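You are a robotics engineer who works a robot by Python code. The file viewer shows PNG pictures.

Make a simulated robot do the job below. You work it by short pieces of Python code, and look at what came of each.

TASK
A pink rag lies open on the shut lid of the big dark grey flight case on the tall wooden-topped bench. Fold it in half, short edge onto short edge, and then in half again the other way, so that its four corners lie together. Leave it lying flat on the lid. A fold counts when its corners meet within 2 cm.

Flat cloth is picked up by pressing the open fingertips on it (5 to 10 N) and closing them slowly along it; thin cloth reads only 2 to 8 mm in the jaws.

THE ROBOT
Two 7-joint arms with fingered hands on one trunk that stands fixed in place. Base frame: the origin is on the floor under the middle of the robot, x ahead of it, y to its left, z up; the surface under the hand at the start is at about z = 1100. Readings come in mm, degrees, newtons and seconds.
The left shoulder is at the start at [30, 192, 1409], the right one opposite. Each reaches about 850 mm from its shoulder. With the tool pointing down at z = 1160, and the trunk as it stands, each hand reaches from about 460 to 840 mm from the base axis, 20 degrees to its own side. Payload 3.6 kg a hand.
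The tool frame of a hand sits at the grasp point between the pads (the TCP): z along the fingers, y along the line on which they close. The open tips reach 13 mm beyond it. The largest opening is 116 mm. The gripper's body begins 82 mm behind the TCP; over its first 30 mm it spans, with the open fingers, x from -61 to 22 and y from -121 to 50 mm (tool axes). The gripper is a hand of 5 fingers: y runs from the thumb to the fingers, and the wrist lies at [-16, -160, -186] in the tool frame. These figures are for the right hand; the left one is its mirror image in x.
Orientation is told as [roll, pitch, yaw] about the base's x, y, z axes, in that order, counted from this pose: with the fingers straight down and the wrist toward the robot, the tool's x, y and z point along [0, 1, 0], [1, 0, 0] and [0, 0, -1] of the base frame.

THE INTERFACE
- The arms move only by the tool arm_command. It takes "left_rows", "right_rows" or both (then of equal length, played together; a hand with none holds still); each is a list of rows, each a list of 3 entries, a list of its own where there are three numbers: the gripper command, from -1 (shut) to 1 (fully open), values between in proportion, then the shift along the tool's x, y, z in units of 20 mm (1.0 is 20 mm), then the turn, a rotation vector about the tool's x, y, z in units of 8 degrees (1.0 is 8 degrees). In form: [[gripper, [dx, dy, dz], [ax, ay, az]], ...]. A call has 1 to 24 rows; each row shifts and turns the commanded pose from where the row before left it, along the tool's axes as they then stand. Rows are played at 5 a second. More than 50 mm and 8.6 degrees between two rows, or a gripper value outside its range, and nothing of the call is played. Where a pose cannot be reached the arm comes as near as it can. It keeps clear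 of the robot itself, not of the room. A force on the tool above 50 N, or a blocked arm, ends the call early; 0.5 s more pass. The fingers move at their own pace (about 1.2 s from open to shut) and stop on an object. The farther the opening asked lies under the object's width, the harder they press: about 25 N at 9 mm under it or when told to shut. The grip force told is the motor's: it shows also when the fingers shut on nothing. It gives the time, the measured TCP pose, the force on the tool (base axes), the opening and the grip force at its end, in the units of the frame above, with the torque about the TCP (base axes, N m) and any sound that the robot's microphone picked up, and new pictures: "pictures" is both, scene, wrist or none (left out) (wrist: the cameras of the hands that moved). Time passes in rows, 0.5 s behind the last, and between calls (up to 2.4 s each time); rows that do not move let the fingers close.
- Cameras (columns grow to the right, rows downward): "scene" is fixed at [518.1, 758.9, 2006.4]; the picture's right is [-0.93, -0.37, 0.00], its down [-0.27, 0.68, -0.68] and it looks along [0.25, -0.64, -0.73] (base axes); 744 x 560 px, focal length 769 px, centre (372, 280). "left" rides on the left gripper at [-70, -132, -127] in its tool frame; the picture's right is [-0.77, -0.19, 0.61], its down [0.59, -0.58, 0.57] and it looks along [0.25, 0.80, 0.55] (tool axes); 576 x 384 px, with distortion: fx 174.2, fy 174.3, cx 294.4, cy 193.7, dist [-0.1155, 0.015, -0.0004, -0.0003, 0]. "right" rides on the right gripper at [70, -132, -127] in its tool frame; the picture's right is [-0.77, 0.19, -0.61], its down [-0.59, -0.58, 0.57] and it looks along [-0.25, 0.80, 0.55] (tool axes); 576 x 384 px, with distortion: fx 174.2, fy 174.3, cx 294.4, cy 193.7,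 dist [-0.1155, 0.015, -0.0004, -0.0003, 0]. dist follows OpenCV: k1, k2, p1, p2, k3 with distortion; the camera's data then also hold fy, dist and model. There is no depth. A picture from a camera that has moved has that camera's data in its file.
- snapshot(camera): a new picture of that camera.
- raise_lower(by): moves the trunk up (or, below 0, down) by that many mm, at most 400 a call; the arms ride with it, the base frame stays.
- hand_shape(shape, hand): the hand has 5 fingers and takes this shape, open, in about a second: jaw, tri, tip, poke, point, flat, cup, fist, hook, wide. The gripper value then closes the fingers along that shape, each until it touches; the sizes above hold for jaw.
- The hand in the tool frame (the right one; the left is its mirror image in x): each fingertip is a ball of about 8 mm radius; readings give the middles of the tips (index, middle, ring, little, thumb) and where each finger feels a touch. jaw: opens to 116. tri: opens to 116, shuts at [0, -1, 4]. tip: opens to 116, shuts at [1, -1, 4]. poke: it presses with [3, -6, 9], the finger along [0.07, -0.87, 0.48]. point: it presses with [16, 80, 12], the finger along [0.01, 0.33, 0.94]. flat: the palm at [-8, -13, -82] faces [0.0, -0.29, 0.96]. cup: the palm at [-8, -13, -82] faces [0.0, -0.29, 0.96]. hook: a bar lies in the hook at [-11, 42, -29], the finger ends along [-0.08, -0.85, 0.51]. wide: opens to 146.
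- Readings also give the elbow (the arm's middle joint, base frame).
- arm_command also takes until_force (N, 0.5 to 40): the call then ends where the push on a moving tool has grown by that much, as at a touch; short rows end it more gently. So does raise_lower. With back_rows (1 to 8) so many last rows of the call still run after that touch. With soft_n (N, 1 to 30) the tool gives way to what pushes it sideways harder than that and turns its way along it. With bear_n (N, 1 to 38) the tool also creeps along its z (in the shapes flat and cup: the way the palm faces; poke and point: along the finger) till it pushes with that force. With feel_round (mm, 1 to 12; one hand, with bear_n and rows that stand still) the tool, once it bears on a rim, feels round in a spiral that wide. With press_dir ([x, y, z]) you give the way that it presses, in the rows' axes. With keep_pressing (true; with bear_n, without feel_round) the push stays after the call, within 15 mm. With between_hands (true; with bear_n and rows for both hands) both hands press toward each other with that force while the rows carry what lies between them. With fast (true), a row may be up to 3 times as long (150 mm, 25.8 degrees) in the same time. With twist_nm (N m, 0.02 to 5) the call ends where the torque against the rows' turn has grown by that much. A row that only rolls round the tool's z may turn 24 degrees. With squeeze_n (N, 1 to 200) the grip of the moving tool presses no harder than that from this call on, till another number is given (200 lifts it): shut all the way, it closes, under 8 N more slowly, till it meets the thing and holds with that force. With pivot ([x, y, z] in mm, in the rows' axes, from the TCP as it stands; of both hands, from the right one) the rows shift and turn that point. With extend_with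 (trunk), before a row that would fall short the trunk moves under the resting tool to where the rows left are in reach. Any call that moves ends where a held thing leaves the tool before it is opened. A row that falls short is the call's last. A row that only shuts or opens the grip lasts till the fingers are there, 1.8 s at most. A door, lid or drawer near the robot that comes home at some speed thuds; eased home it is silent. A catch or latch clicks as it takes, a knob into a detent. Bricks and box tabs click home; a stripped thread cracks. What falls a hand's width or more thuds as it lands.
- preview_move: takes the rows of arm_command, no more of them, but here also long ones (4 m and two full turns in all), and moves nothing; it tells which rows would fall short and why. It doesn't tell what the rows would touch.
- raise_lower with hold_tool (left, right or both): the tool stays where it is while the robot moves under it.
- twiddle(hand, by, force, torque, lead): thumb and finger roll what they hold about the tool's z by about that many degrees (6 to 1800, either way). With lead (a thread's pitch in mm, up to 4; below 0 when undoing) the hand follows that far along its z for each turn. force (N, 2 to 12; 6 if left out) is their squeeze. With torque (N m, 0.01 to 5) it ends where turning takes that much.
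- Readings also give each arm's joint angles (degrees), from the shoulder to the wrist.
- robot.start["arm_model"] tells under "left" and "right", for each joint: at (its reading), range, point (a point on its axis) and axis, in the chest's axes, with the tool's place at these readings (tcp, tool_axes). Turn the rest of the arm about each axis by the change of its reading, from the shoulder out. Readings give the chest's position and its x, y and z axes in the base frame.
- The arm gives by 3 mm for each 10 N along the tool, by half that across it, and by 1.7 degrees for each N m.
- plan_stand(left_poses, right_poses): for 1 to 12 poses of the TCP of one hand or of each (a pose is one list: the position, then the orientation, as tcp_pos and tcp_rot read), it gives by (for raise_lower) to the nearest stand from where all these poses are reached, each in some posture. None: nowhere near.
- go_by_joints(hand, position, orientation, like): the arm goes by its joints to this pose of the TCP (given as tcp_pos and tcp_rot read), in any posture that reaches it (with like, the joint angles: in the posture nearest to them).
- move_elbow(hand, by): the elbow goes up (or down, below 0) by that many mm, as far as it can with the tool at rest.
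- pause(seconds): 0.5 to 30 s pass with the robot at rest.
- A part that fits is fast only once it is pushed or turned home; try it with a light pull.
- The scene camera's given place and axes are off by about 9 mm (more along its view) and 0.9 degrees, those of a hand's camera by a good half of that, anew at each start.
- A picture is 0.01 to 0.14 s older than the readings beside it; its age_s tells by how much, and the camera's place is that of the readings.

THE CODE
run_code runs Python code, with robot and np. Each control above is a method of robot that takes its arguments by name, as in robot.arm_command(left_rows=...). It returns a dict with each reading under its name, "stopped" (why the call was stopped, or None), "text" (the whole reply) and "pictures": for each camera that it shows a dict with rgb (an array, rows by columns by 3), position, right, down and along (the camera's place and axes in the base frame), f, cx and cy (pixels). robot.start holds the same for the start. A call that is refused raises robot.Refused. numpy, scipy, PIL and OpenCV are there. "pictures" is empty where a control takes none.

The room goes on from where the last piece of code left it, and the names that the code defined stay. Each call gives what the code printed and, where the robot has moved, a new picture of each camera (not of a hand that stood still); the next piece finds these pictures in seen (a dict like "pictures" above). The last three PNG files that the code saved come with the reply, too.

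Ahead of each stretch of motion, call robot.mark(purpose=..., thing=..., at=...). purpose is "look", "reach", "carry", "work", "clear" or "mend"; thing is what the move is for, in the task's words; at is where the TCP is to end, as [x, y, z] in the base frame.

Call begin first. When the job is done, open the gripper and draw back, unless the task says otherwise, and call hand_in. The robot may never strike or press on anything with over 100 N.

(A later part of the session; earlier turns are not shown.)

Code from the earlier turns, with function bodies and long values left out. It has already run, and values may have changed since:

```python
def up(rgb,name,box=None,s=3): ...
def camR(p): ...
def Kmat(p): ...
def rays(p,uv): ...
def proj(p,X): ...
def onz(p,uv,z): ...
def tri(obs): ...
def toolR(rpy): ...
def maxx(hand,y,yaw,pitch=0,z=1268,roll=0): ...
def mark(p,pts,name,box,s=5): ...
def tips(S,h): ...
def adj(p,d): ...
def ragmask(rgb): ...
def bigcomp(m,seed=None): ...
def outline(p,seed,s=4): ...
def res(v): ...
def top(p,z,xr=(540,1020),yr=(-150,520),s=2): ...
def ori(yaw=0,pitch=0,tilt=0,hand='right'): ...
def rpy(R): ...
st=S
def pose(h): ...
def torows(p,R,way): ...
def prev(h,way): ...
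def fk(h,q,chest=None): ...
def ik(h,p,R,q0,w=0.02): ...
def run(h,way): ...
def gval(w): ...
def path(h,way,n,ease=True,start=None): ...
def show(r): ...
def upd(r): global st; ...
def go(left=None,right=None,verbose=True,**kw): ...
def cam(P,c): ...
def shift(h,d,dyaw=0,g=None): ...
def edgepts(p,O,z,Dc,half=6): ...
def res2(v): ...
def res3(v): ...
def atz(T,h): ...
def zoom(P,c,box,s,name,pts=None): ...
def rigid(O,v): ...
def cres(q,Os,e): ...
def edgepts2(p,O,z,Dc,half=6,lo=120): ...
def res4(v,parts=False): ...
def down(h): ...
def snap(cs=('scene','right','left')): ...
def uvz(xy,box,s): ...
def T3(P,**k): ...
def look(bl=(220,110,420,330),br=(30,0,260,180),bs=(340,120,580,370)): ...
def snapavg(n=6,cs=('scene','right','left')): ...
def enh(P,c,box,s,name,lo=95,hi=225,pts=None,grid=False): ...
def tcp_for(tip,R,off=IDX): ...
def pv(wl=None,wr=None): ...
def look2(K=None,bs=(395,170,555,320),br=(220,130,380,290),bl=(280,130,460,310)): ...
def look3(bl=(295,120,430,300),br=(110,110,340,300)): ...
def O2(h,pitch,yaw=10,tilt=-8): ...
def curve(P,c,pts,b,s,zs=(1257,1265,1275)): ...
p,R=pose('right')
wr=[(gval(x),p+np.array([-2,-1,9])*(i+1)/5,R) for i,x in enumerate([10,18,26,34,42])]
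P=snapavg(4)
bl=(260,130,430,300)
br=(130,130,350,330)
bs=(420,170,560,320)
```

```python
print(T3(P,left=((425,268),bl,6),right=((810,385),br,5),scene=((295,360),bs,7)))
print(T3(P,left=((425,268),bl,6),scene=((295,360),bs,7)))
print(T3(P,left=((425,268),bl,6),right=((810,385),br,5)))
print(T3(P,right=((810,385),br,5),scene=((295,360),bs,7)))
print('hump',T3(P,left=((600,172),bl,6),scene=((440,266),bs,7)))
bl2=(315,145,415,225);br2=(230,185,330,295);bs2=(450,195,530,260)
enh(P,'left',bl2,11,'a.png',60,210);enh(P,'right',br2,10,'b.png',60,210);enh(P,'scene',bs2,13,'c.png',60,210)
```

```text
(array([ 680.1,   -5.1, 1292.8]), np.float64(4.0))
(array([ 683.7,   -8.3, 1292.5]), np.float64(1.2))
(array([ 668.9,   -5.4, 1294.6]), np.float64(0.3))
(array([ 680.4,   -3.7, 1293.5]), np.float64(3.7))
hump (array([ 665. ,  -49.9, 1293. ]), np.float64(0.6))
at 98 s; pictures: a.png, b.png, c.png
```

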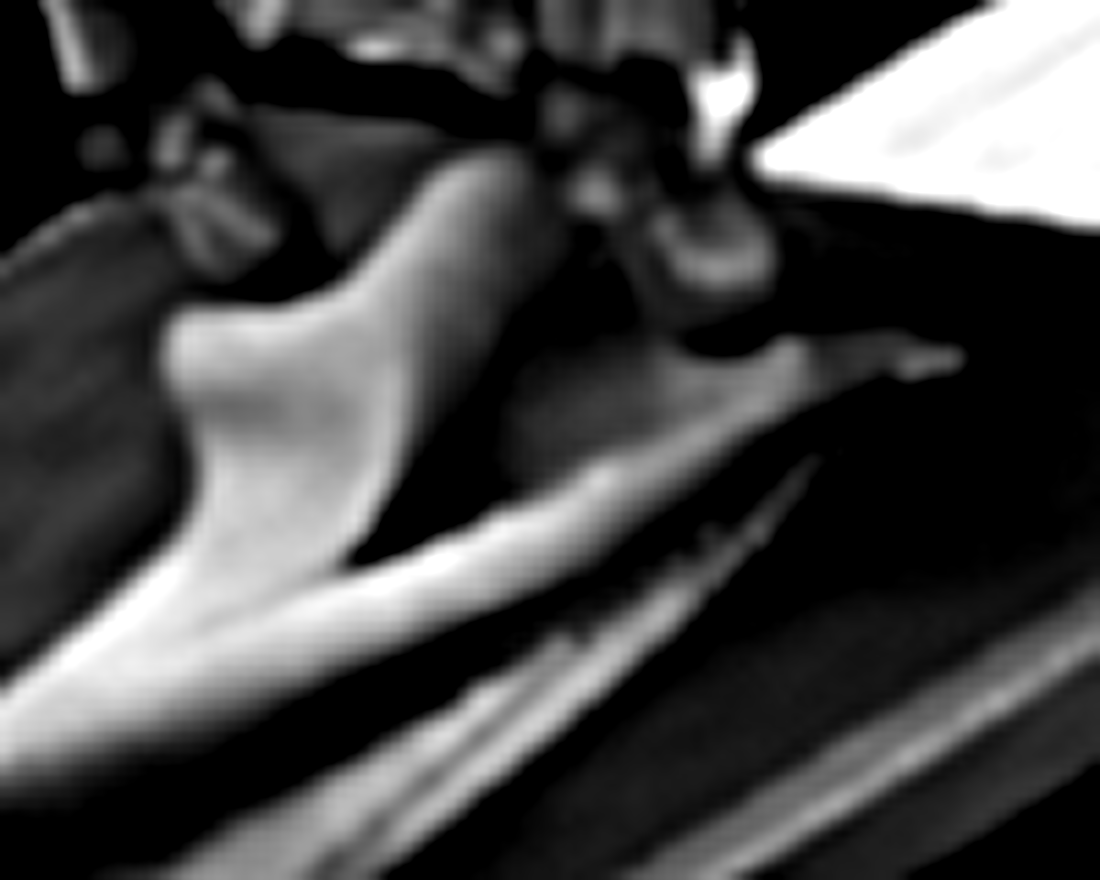

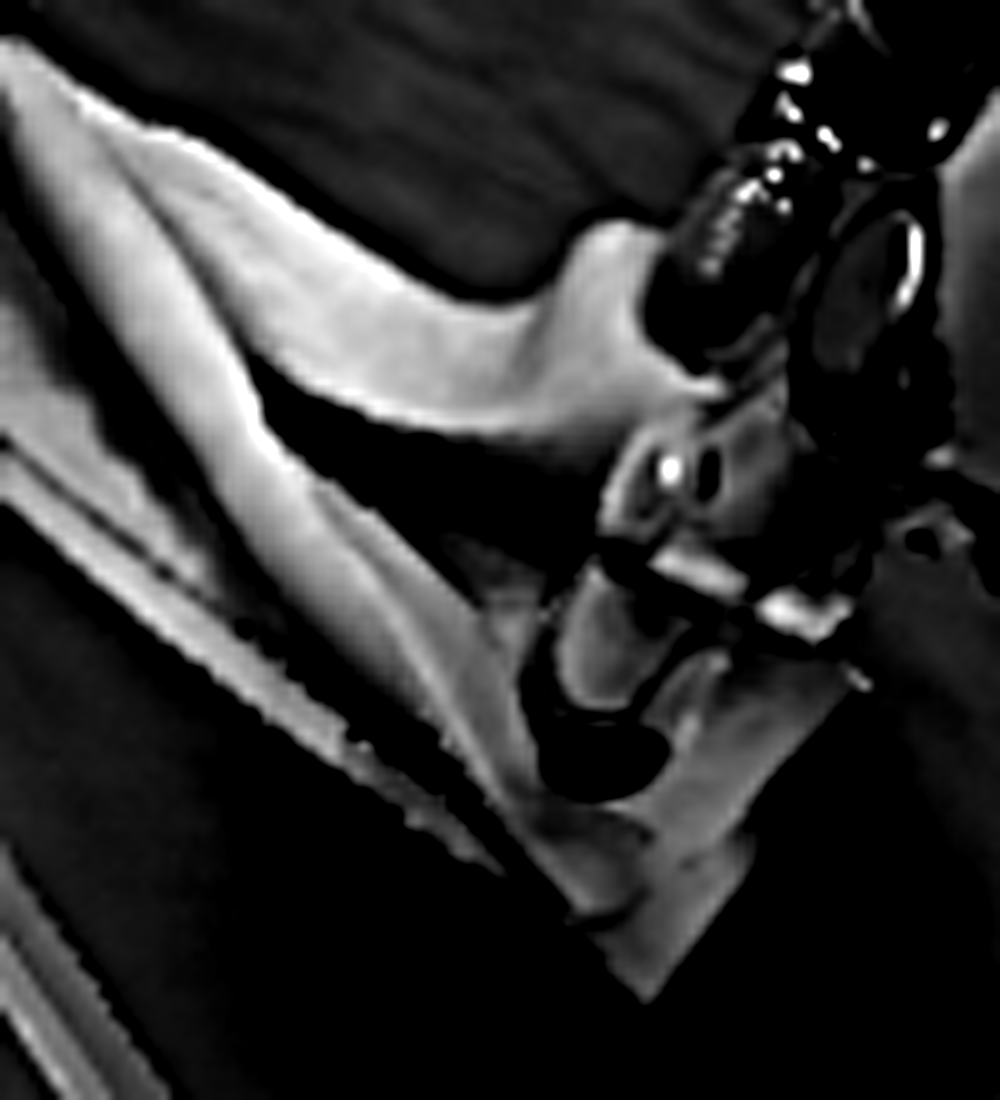

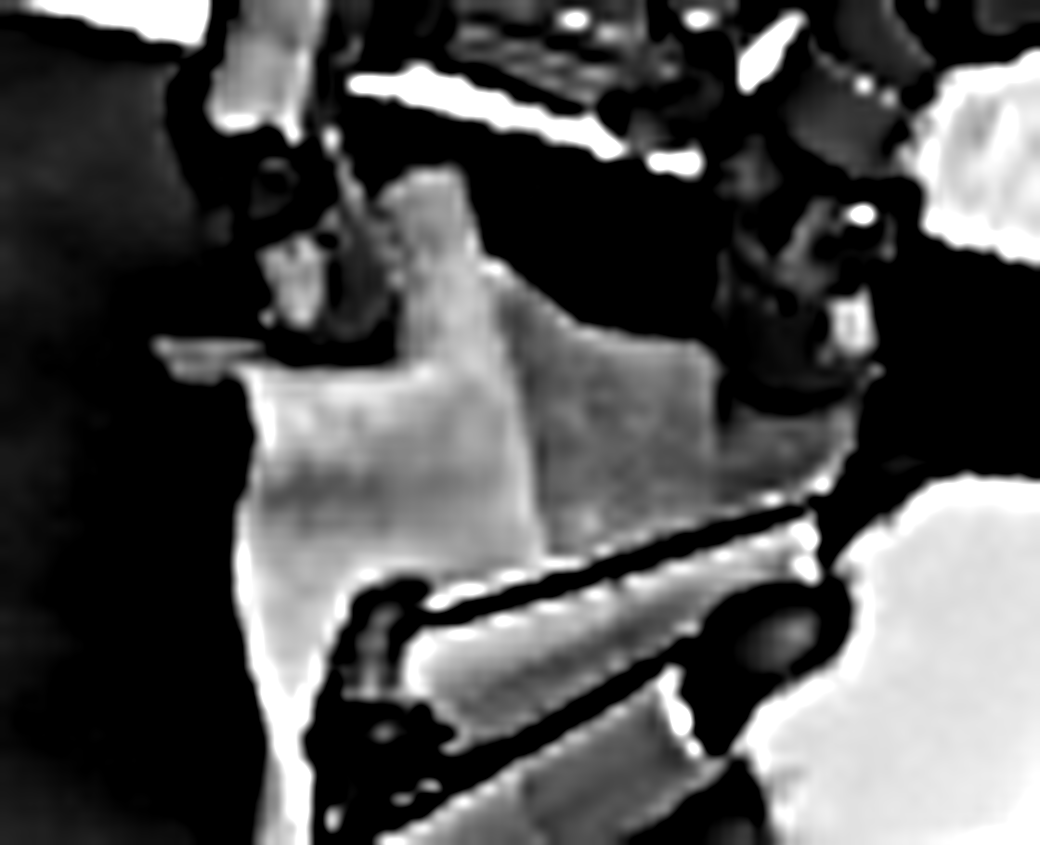

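```python
print(np.array(st['right_fingertips']),st['right_opening'] if 'right_opening' in st else [k for k in st])
curve(P,'scene',[(295,360),(345,378),(335,470),(352,585),(322,800),(325,900)],bs,7,zs=(1262,1270,1278,1286,1294))
curve(P,'right',[(820,778),(935,618),(800,738),(870,700)],br,5,zs=(1257,1262,1267))
ray=[onz(cam(P,'scene'),uvz((295,360),bs,7),z)[0] for z in (1265,1272,1279,1286,1293)]
zoom(P,'left',bl,6,'a.png',ray);zoom(P,'right',br,5,'b.png',ray)
Rs=ori(26,-10,-5)
off=np.array([3,48,4.])
for tip in [(712,-12,1297),(705,-14,1273),(625,-55,1282)]:
    p=tcp_for(tip,Rs,off);print(p,'thumb',p+Rs@np.array([0,-48,4.]))
w=path('right',[(gval(80),tcp_for((712,-12,1297),Rs,off),Rs),(gval(80),tcp_for((705,-14,1273),Rs,off),Rs)],9)
pv(wr=w)
```

```text
[[ -0.4  29.3   4.7]
 [ -9.2 -18.5 -41.4]
 [-25.3 -25.7 -52. ]
 [-37.4 -29.2 -60.5]
 [  1.1 -29.6   4.4]] ['stopped', 'text', 'time_s', 'left_tcp_pos', 'left_tcp_rot', 'left_wrist_force', 'left_moment', 'left_gripper_width', 'left_grasp_force', 'left_shape', 'left_fingertips', 'left_joint angles', 'left_elbow', 'right_tcp_pos', 'right_tcp_rot', 'right_wrist_force', 'right_moment', 'right_gripper_width', 'right_grasp_force', 'right_shape', 'right_fingertips', 'right_joint angles', 'right_elbow', 'trunk travel left (down, up)', 'chest position', 'chest axes', 'pictures', 'arm_model', "left joints allow a turn about the tool's z of", "right joints allow a turn about the tool's z of", 'left_mean force', 'right_mean force', 'left_touch', 'left_still pressing with', 'right_still pressing with', 'left hand out of reach, approached as far as the arm can', 'right_touch', 'stopped in row 4 (right hand)']
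scene (295, 360) [array([ 691.4,  -43.7, 1262. ]), array([ 689.5,  -35.1, 1270. ]), array([ 687.6,  -26.5, 1278. ]), array([ 685.7,  -17.8, 1286. ]), array([ 683.8,   -9.2, 1294. ])]
scene (345, 378) [array([ 680.1,  -42.4, 1262. ]), array([ 678.3,  -33.7, 1270. ]), array([ 676.5,  -25.1, 1278. ]), array([ 674.7,  -16.5, 1286. ]), array([ 673. ,   -7.9, 1294. ])]
scene (335, 470) [array([ 673.9,  -14.9, 1262. ]), array([ 672.2,   -6.6, 1270. ]), array([ 670.5,    1.7, 1278. ]), array([ 668.8,   10.1, 1286. ]), array([ 667.1,   18.4, 1294. ])]
scene (352, 585) [array([ 661. ,   15.9, 1262. ]), array([ 659.4,   23.9, 1270. ]), array([ 657.9,   31.9, 1278. ]), array([ 656.3,   39.9, 1286. ]), array([ 654.7,   47.9, 1294. ])]
scene (322, 800) [array([ 649.4,   74.7, 1262. ]), array([ 647.9,   82. , 1270. ]), array([ 646.5,   89.4, 1278. ]), array([ 645. ,   96.8, 1286. ]), array([ 643.6,  104.2, 1294. ])]
scene (325, 900) [array([ 641.2,   99.3, 1262. ]), array([ 639.9,  106.5, 1270. ]), array([ 638.5,  113.6, 1278. ]), array([ 637.2,  120.7, 1286. ]), array([ 635.8,  127.9, 1294. ])]
right (820, 778) [array([ 621.8,  -74.7, 1257. ]), array([ 616.2,  -75.5, 1262. ]), array([ 610.6,  -76.3, 1267. ])]
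right (935, 618) [array([ 695.6,  -60.6, 1257. ]), array([ 686.9,  -62. , 1262. ]), array([ 678.2,  -63.4, 1267. ])]
right (800, 738) [array([ 625. ,  -66.3, 1257. ]), array([ 619.2,  -67.5, 1262. ]), array([ 613.5,  -68.6, 1267. ])]
right (870, 700) [array([ 650.1,  -68.1, 1257. ]), array([ 643.3,  -69.2, 1262. ]), array([ 636.5,  -70.3, 1267. ])]
[ 671.6  -35.4 1309. ] thumb [ 628.3  -56.2 1313.4]
[ 664.6  -37.4 1285. ] thumb [ 621.3  -58.2 1289.4]
[ 584.6  -78.4 1294. ] thumb [ 541.3  -99.2 1298.4]
['every row is in reach']
at 98 s; pictures: scene, a.png, b.png
```

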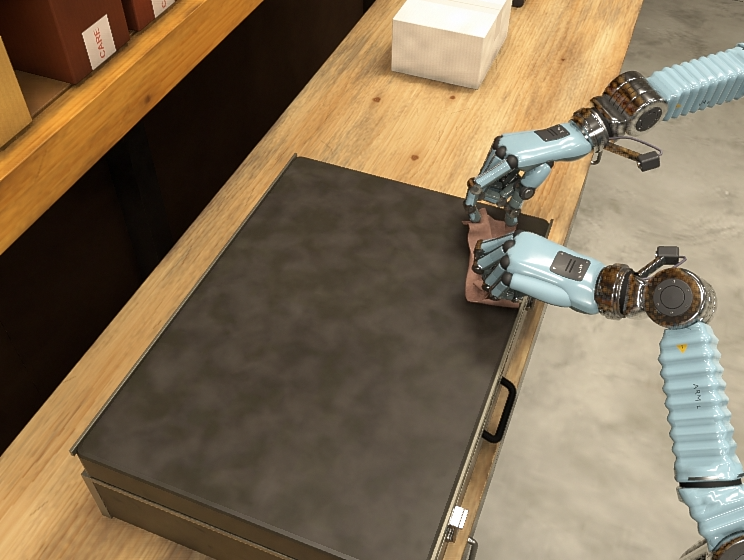

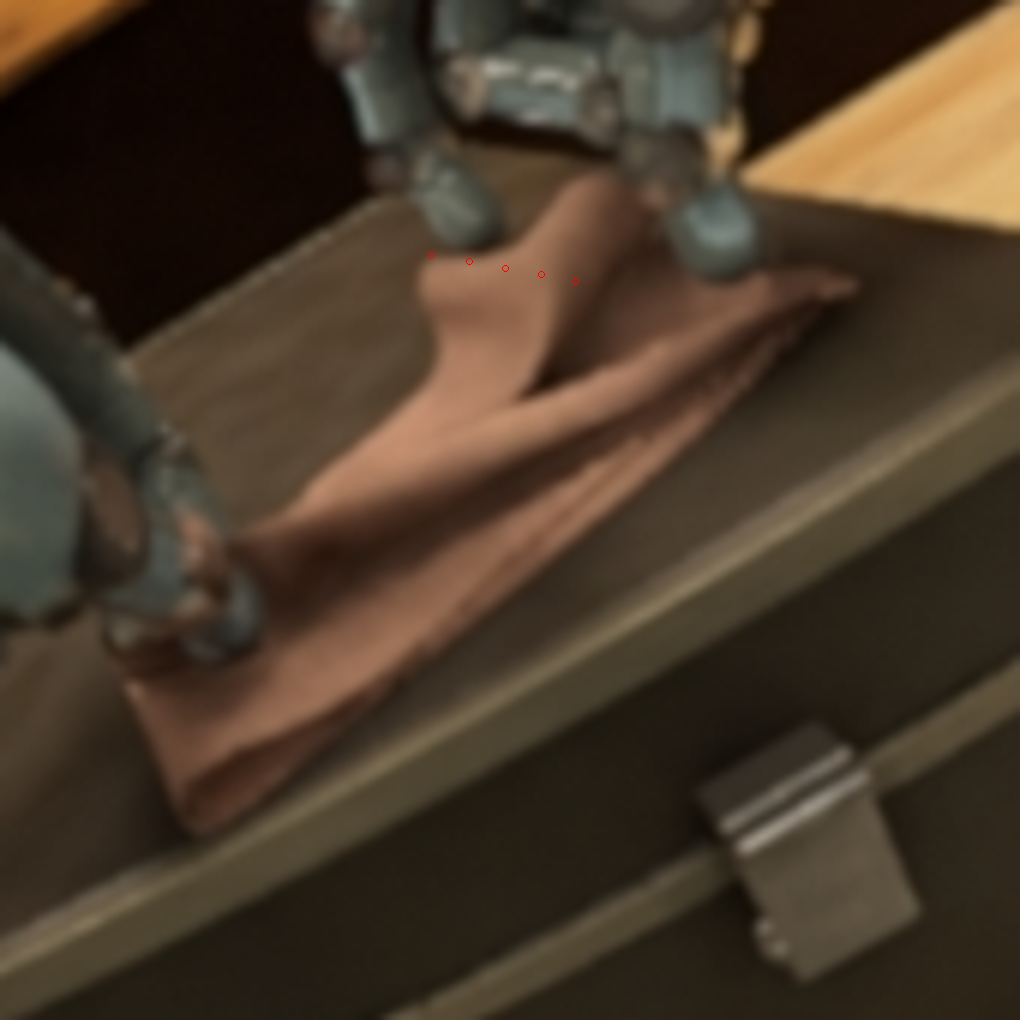

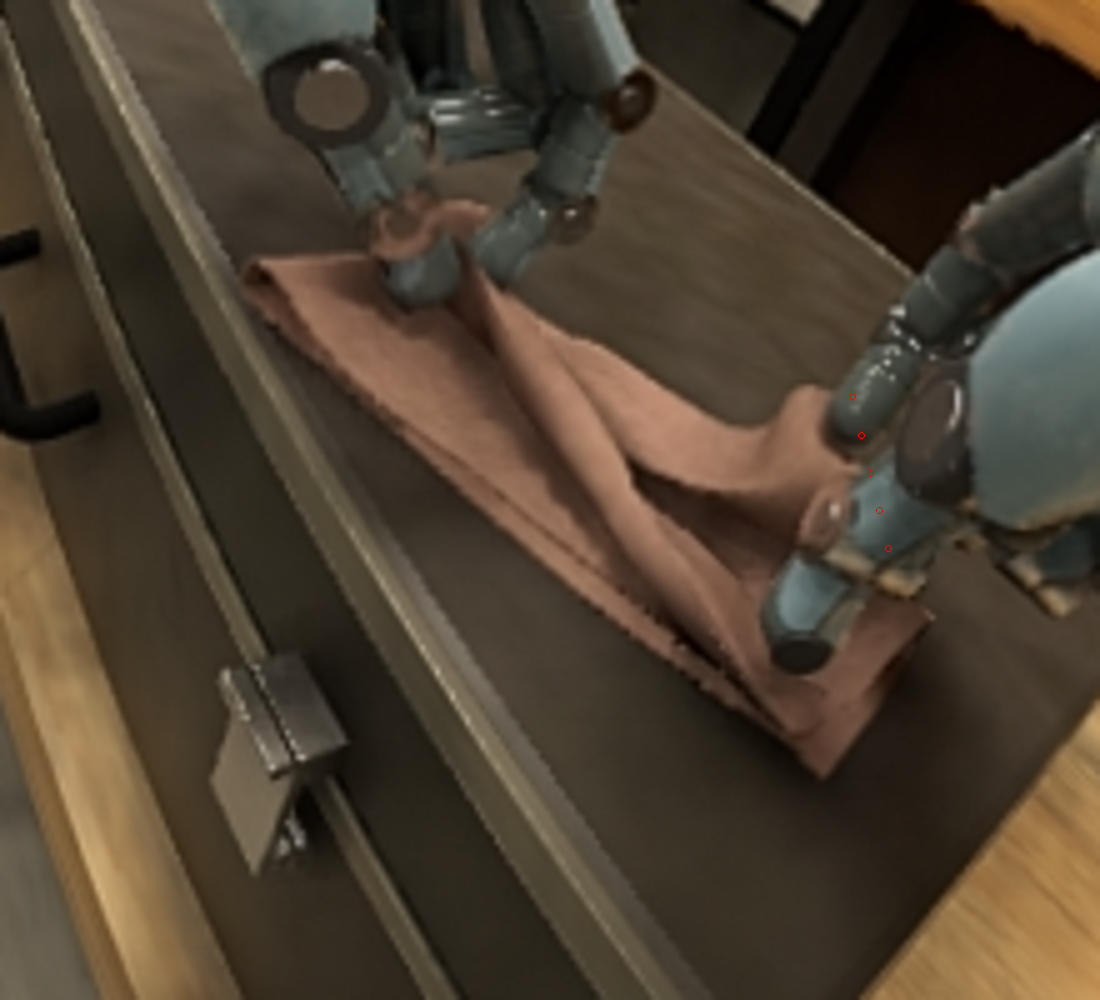

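```python
Rs=ori(26,-8,-5)
def ioff(w): return np.array([0,w/2+8.5,4.5])
Rm=ori(33,9,-8)
w=path('right',[(gval(55),tcp_for((680,-21,1309),Rm,ioff(55)),Rm),(gval(80),tcp_for((714,-16,1300),Rs,ioff(80)),Rs)],7)
for g,p,R in w: 
    ww=(g+1)*58;print(p+R@ioff(ww),p+R@np.array([0,-ww/2-8.5,4.5]))
if pv(wr=w):
    robot.mark(purpose='mend',thing='turned-back corner of the rag',at=w[-1][1].round().tolist())
    go(right=w,verbose=False)
    P=snapavg(4);print(tips(st,'right')[[0,4]])
    br=(130,130,380,350)
    zoom(P,'left',bl,6,'a.png');zoom(P,'right',br,4,'b.png');zoom(P,'scene',bs,7,'c.png')
```

```text
[ 670.4  -20.7 1303.6] [ 621.2  -55.5 1286.6]
[ 675.5  -21.2 1307.9] [ 620.5  -58.3 1293.9]
[ 682.4  -20.7 1308.7] [ 620.3  -60.1 1299. ]
[ 690.8  -19.7 1307.3] [ 621.1  -60.9 1303.3]
[ 699.8  -18.6 1304.9] [ 623.   -60.7 1307.5]
[ 708.   -17.2 1302.2] [ 625.5  -59.5 1311. ]
[ 714.  -16. 1300.] [ 627.7  -58.1 1313.5]
['every row is in reach']
stopped None; time_s 100.1; left_tcp_pos [611.9, 69.4, 1280.0]; left_tcp_rot [-7.9, -21.9, -4.1]; left_wrist_force [0.6, 0.0, 0.3]; left_gripper_width 3.3; left_grasp_force 9.9; right_tcp_pos [670.1, -36.7, 1311.2]; right_tcp_rot [4.9, 8.2, 26.0]; right_wrist_force [-0.2, -0.4, 0.4]; right_gripper_width 80.9; right_grasp_force 0.0; 
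[[ 712.3  -16.1 1299.1]
 [ 626.5  -58.1 1313.5]]
at 100 s; pictures: scene, right, a.png, b.png, c.png
```

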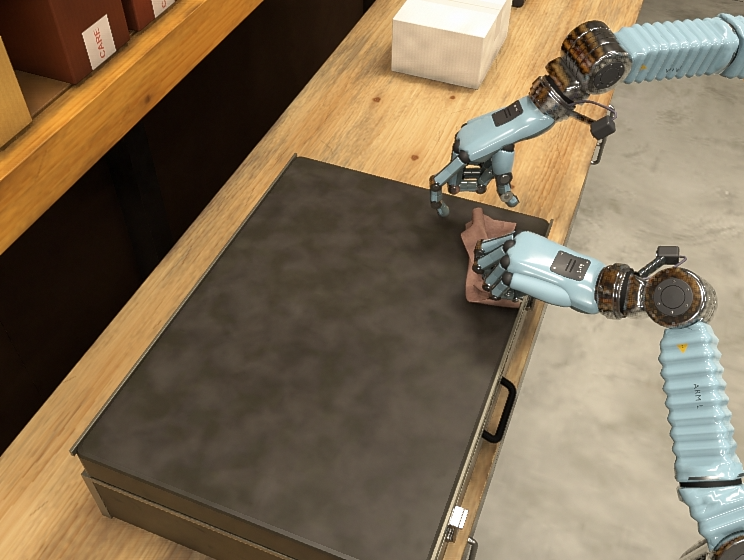

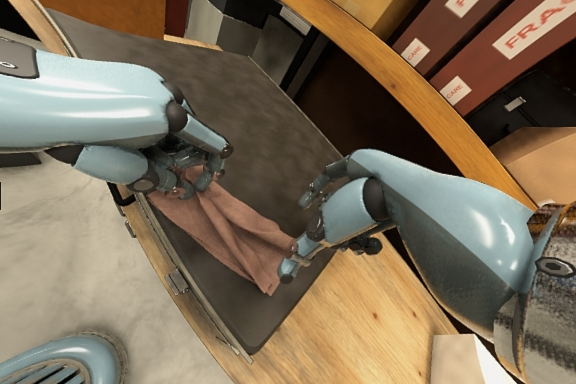

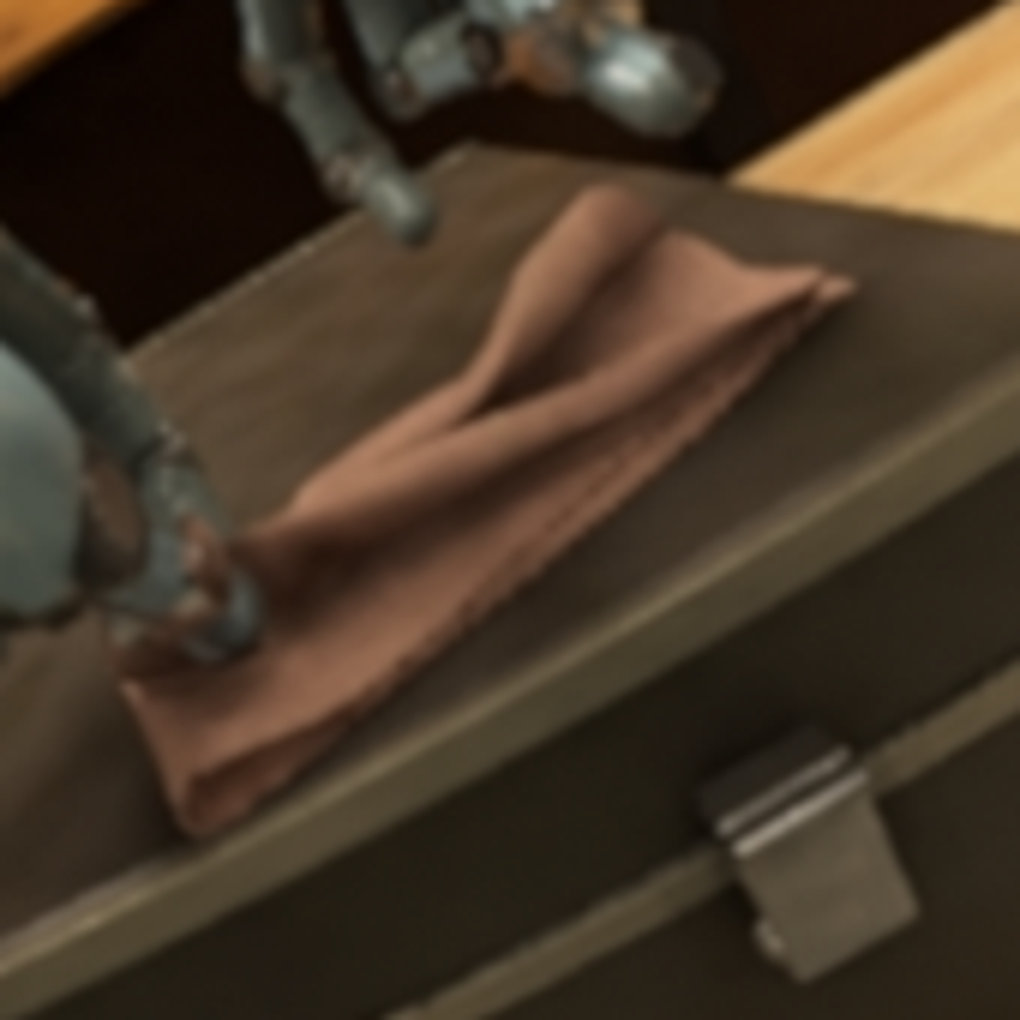

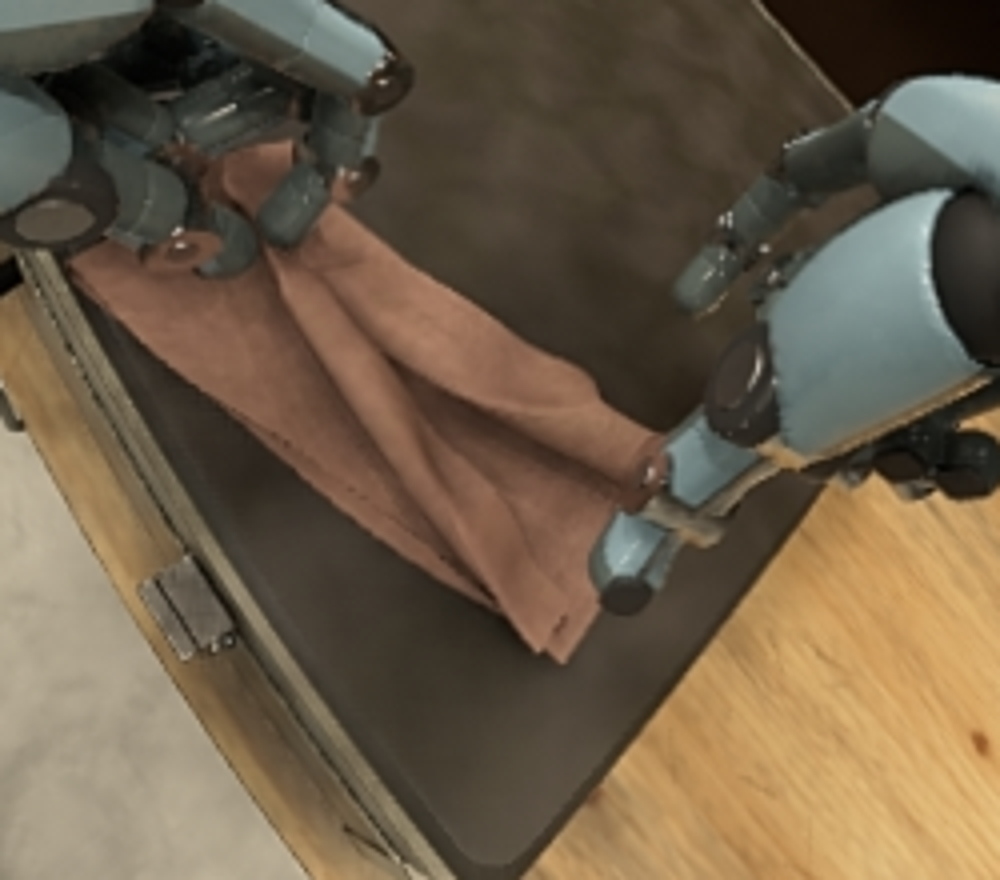

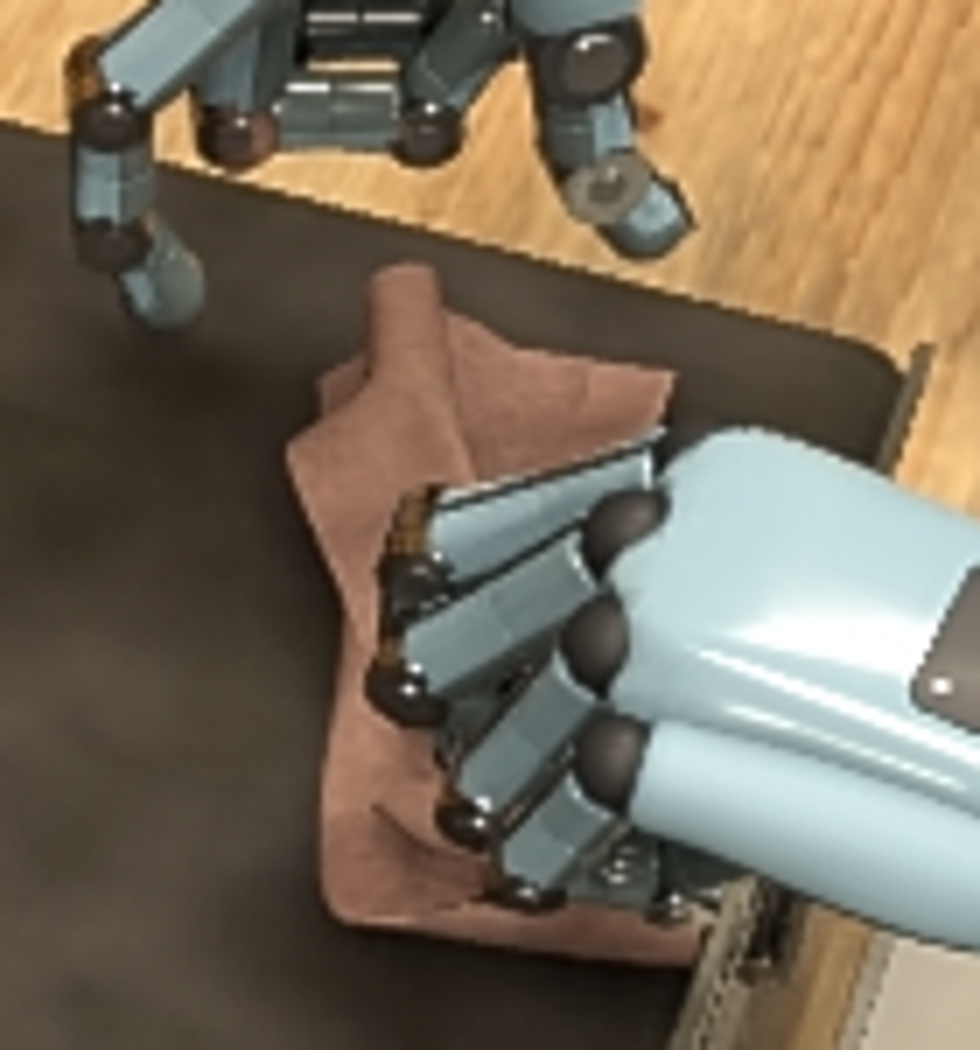

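```python
print('corner',T3(P,right=((595,380),br,4),scene=((288,452),bs,7)))
print('corner',T3(P,right=((560,357),br,4),scene=((288,452),bs,7)))
print('hump',T3(P,left=((605,186),bl,6),scene=((405,264),bs,7)))
print('3 corners',T3(P,left=((850,287),bl,6),right=((565,662),br,4)),T3(P,left=((820,270),bl,6),right=((538,652),br,4)),T3(P,left=((820,270),bl,6),right=((538,652),br,4),scene=((675,373),bs,7)))
curve(P,'scene',[(288,452),(318,382),(345,610),(365,370),(365,350)],bs,7,zs=(1257,1262,1270,1278,1286))
bl2=(315,145,415,225);br2=(205,185,305,305);bs2=(450,195,530,270)
enh(P,'left',bl2,11,'a.png',60,210);enh(P,'right',br2,9,'b.png',70,210);enh(P,'scene',bs2,13,'c.png',50,190)
```

```text
corner (array([ 685.9,  -17.9, 1262. ]), np.float64(1.2))
corner (array([ 680.5,   -7. , 1268.8]), np.float64(1.9))
hump (array([ 672.9,  -52.7, 1287.9]), np.float64(0.2))
3 corners (array([ 626.3,  -75.5, 1255.4]), np.float64(1.2)) (array([ 617.8,  -66.4, 1266.5]), np.float64(1.0)) (array([ 616.8,  -65.9, 1266.7]), np.float64(1.1))
scene (288, 452) [array([ 685.6,  -21.6, 1257. ]), array([ 684.4,  -16.4, 1262. ]), array([ 682.6,   -8.1, 1270. ]), array([ 680.8,    0.3, 1278. ]), array([ 679. ,    8.6, 1286. ])]
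scene (318, 382) [array([ 686.1,  -44.4, 1257. ]), array([ 684.9,  -39. , 1262. ]), array([ 683.1,  -30.5, 1270. ]), array([ 681.3,  -21.9, 1278. ]), array([ 679.5,  -13.3, 1286. ])]
scene (345, 610) [array([ 661.2,   18.2, 1257. ]), array([ 660.3,   23.2, 1262. ]), array([ 658.7,   31.1, 1270. ]), array([ 657.1,   39.1, 1278. ]), array([ 655.6,   47. , 1286. ])]
scene (365, 370) [array([ 678. ,  -51.7, 1257. ]), array([ 676.9,  -46.3, 1262. ]), array([ 675.2,  -37.6, 1270. ]), array([ 673.4,  -29. , 1278. ]), array([ 671.7,  -20.3, 1286. ])]
scene (365, 350) [array([ 679.8,  -57.7, 1257. ]), array([ 678.7,  -52.2, 1262. ]), array([ 676.9,  -43.5, 1270. ]), array([ 675.2,  -34.8, 1278. ]), array([ 673.4,  -26.1, 1286. ])]
at 100 s; pictures: a.png, b.png, c.png
```

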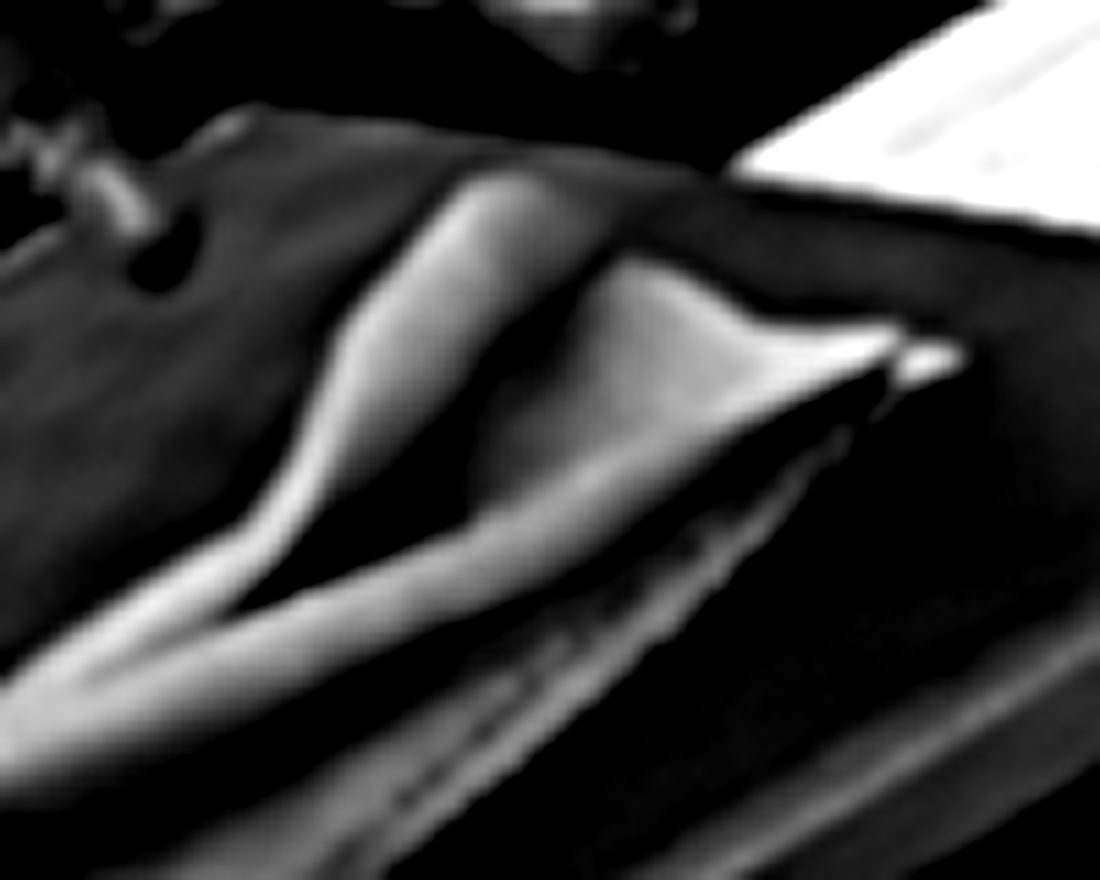

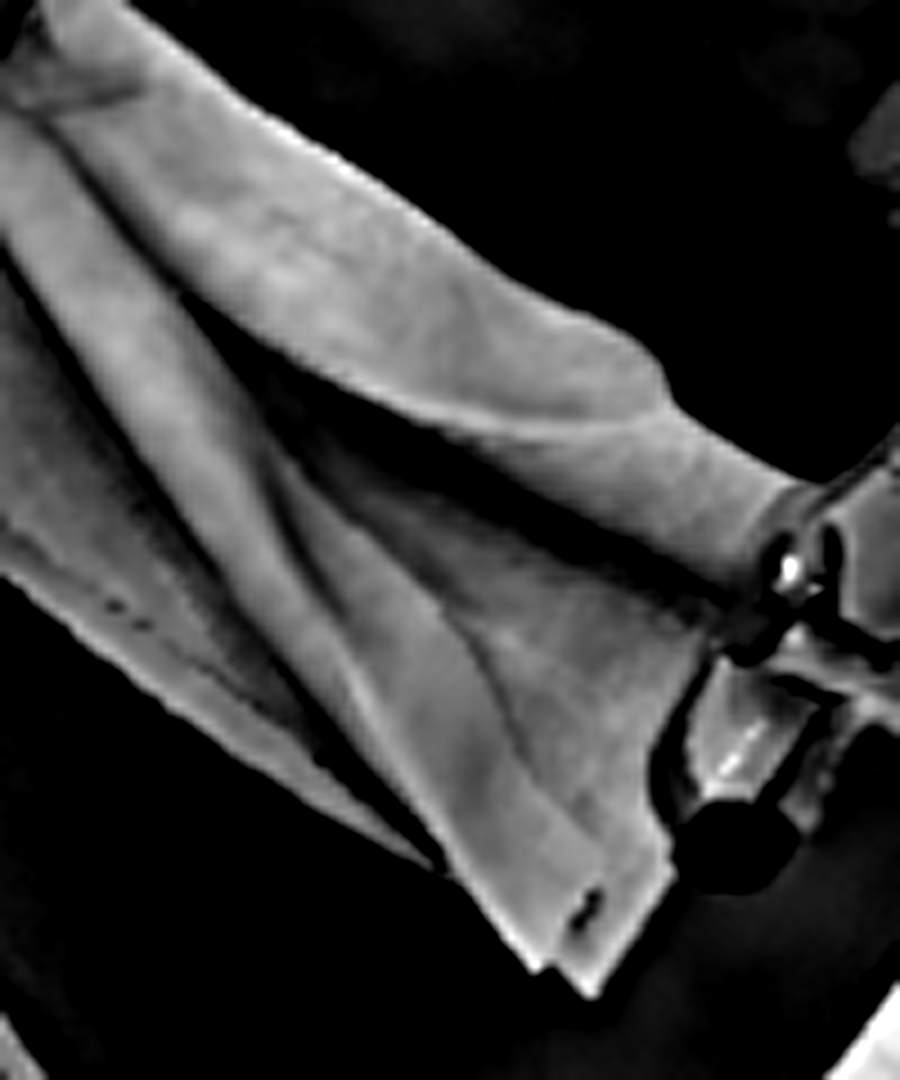

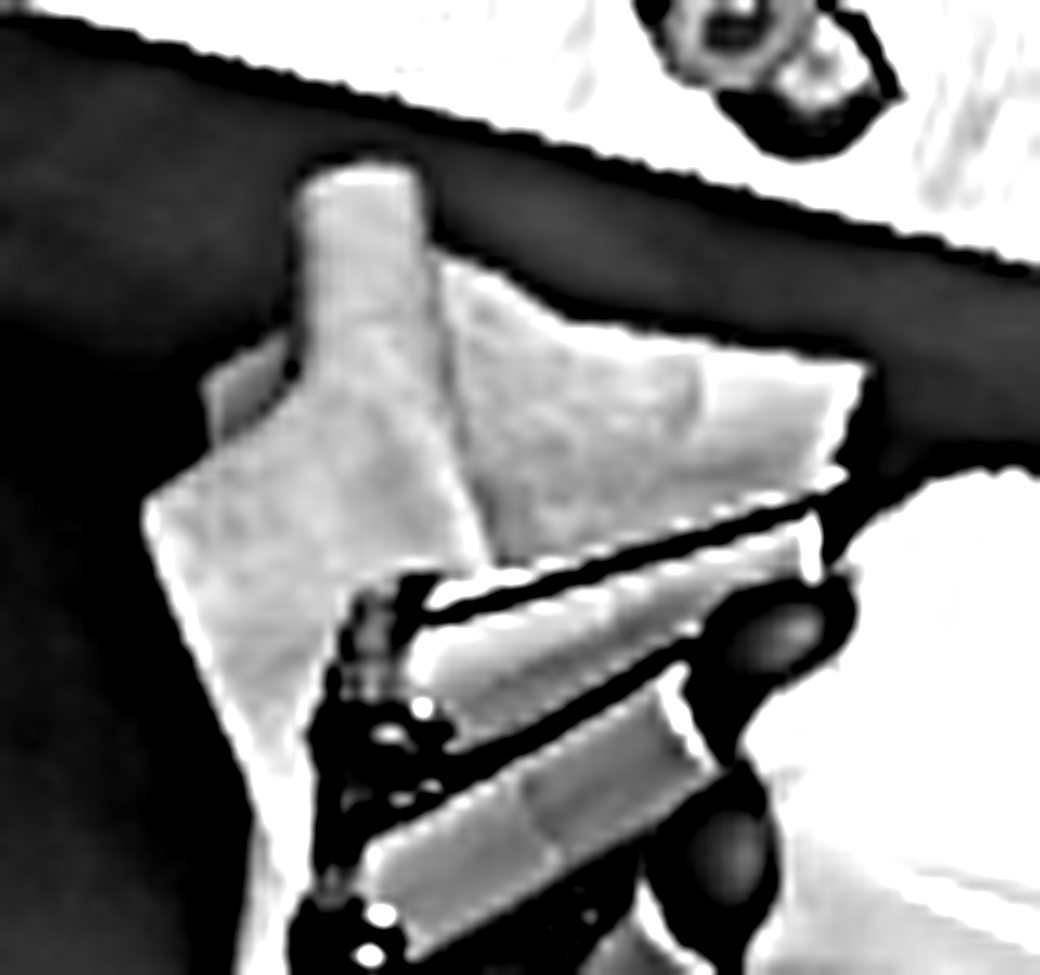

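```python
p,R=pose('left')
wl=[(-1,p+[-2.5,-0.7,-0.5],R),(gval(10),p+[-4,-1.2,0],R),(gval(26),p+[-4,-1.2,3],R),(gval(44),p+[-4,-1.2,8],R),(gval(60),p+[-4,-1.2,14],R),(gval(64),p+[-4,-1.2,21],R),(gval(64),p+[-3,-1,27],R)]
if pv(wl=wl):
    robot.mark(purpose='clear',thing='pink rag',at=wl[-1][1].round().tolist())
    go(left=wl,verbose=False)
    P=snapavg(4);print(tips(st,'left')[[0,4]])
    bl=(250,130,450,330)
    zoom(P,'left',bl,5,'a.png');zoom(P,'right',br,4,'b.png');zoom(P,'scene',bs,7,'c.png')
```

```text
['every row is in reach']
stopped None; time_s 102.2; left_tcp_pos [608.8, 69.1, 1306.7]; left_tcp_rot [-7.9, -21.9, -4.1]; left_wrist_force [-0.7, -0.2, -0.3]; left_gripper_width 63.9; left_grasp_force 0.1; right_tcp_pos [672.2, -35.0, 1309.9]; right_tcp_rot [4.8, 8.1, 26.0]; right_wrist_force [-0.6, 0.6, 0.2]; right_gripper_width 80.9; right_grasp_force 0.0; 
[[ 646.8   66.1 1315.8]
 [ 572.5   71.1 1286.5]]
at 102 s; pictures: scene, left, a.png, b.png, c.png
```

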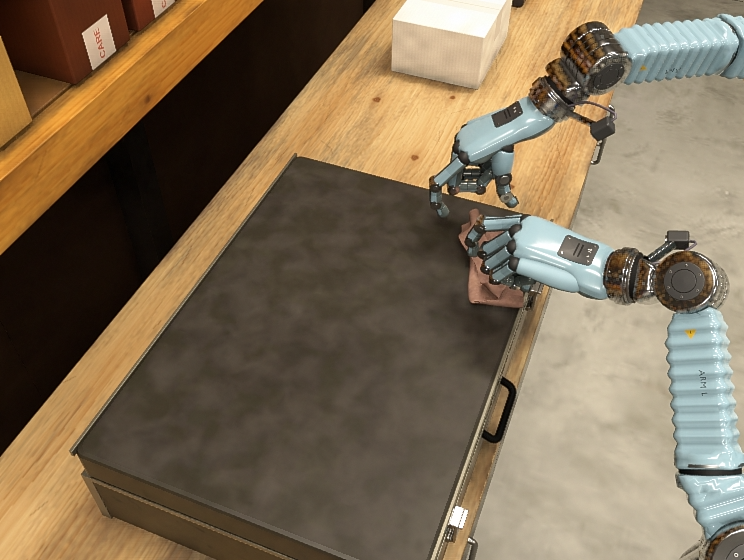

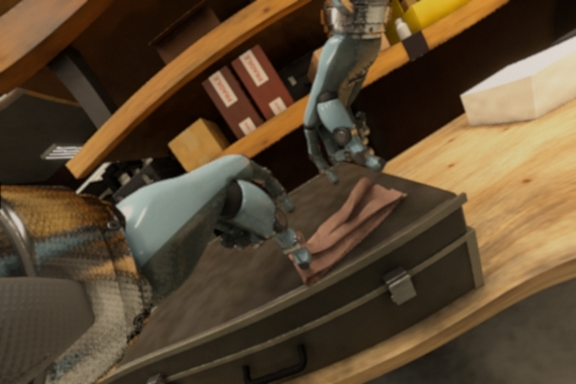

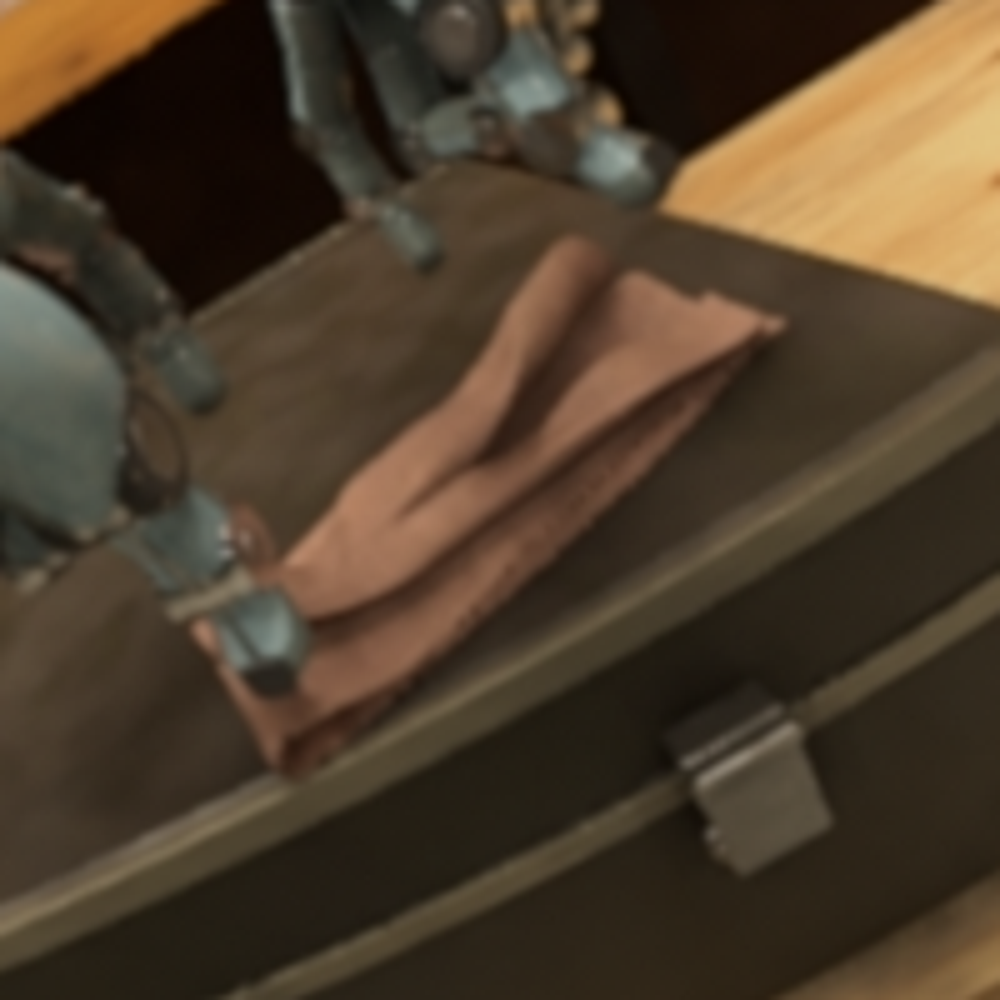

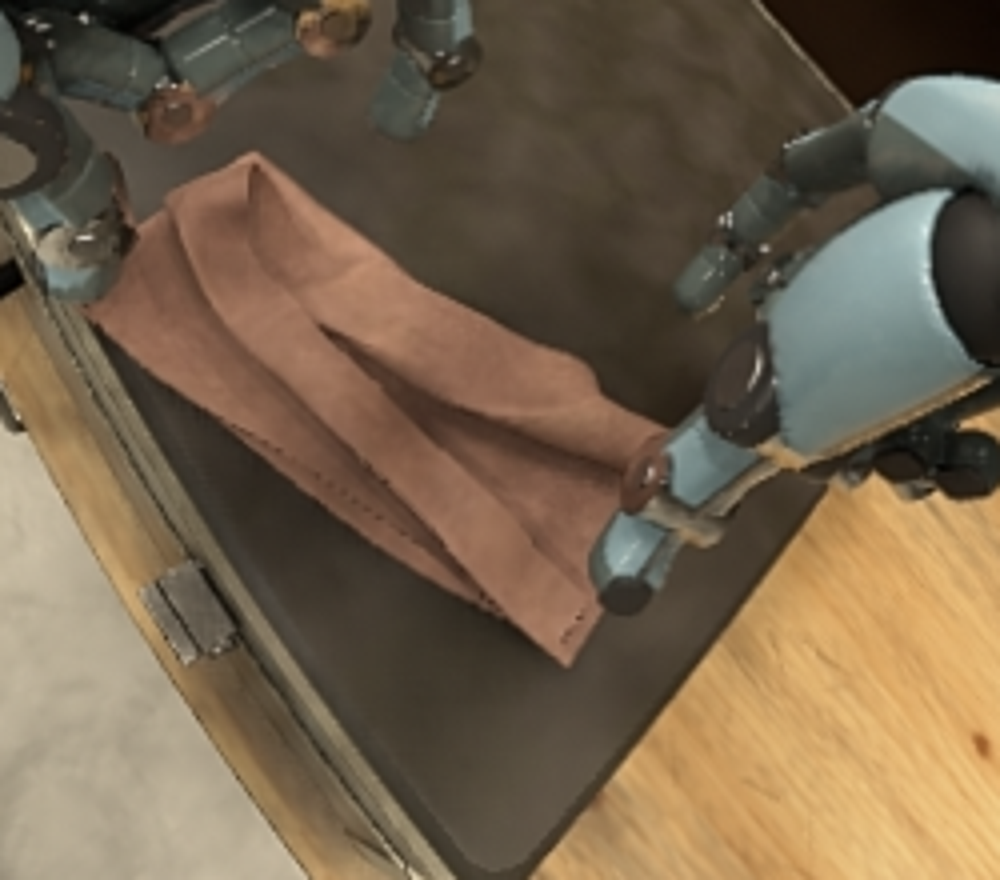

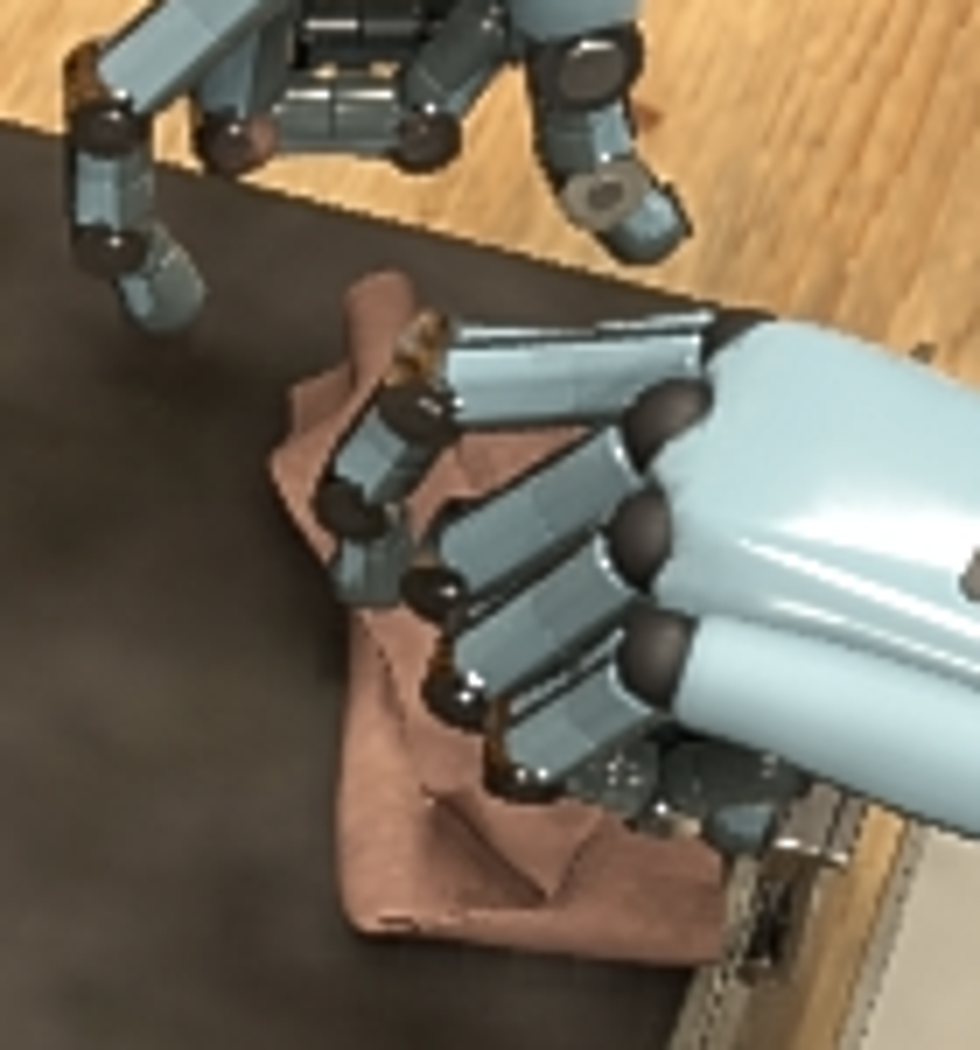

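```python
P=snapavg(10)
bl2=(280,170,415,295);br2=(140,155,295,305);bs2=(455,245,540,315)
enh(P,'left',bl2,8,'a.png',70,210);enh(P,'right',br2,7,'b.png',80,200);enh(P,'scene',bs2,12,'c.png',60,190)
print(cam(P,'right')['position'],cam(P,'left')['position'])
```

```text
[ 546.6  -28.8 1452.1] [ 427.1   26.6 1386. ]
at 102 s; pictures: a.png, b.png, c.png
```

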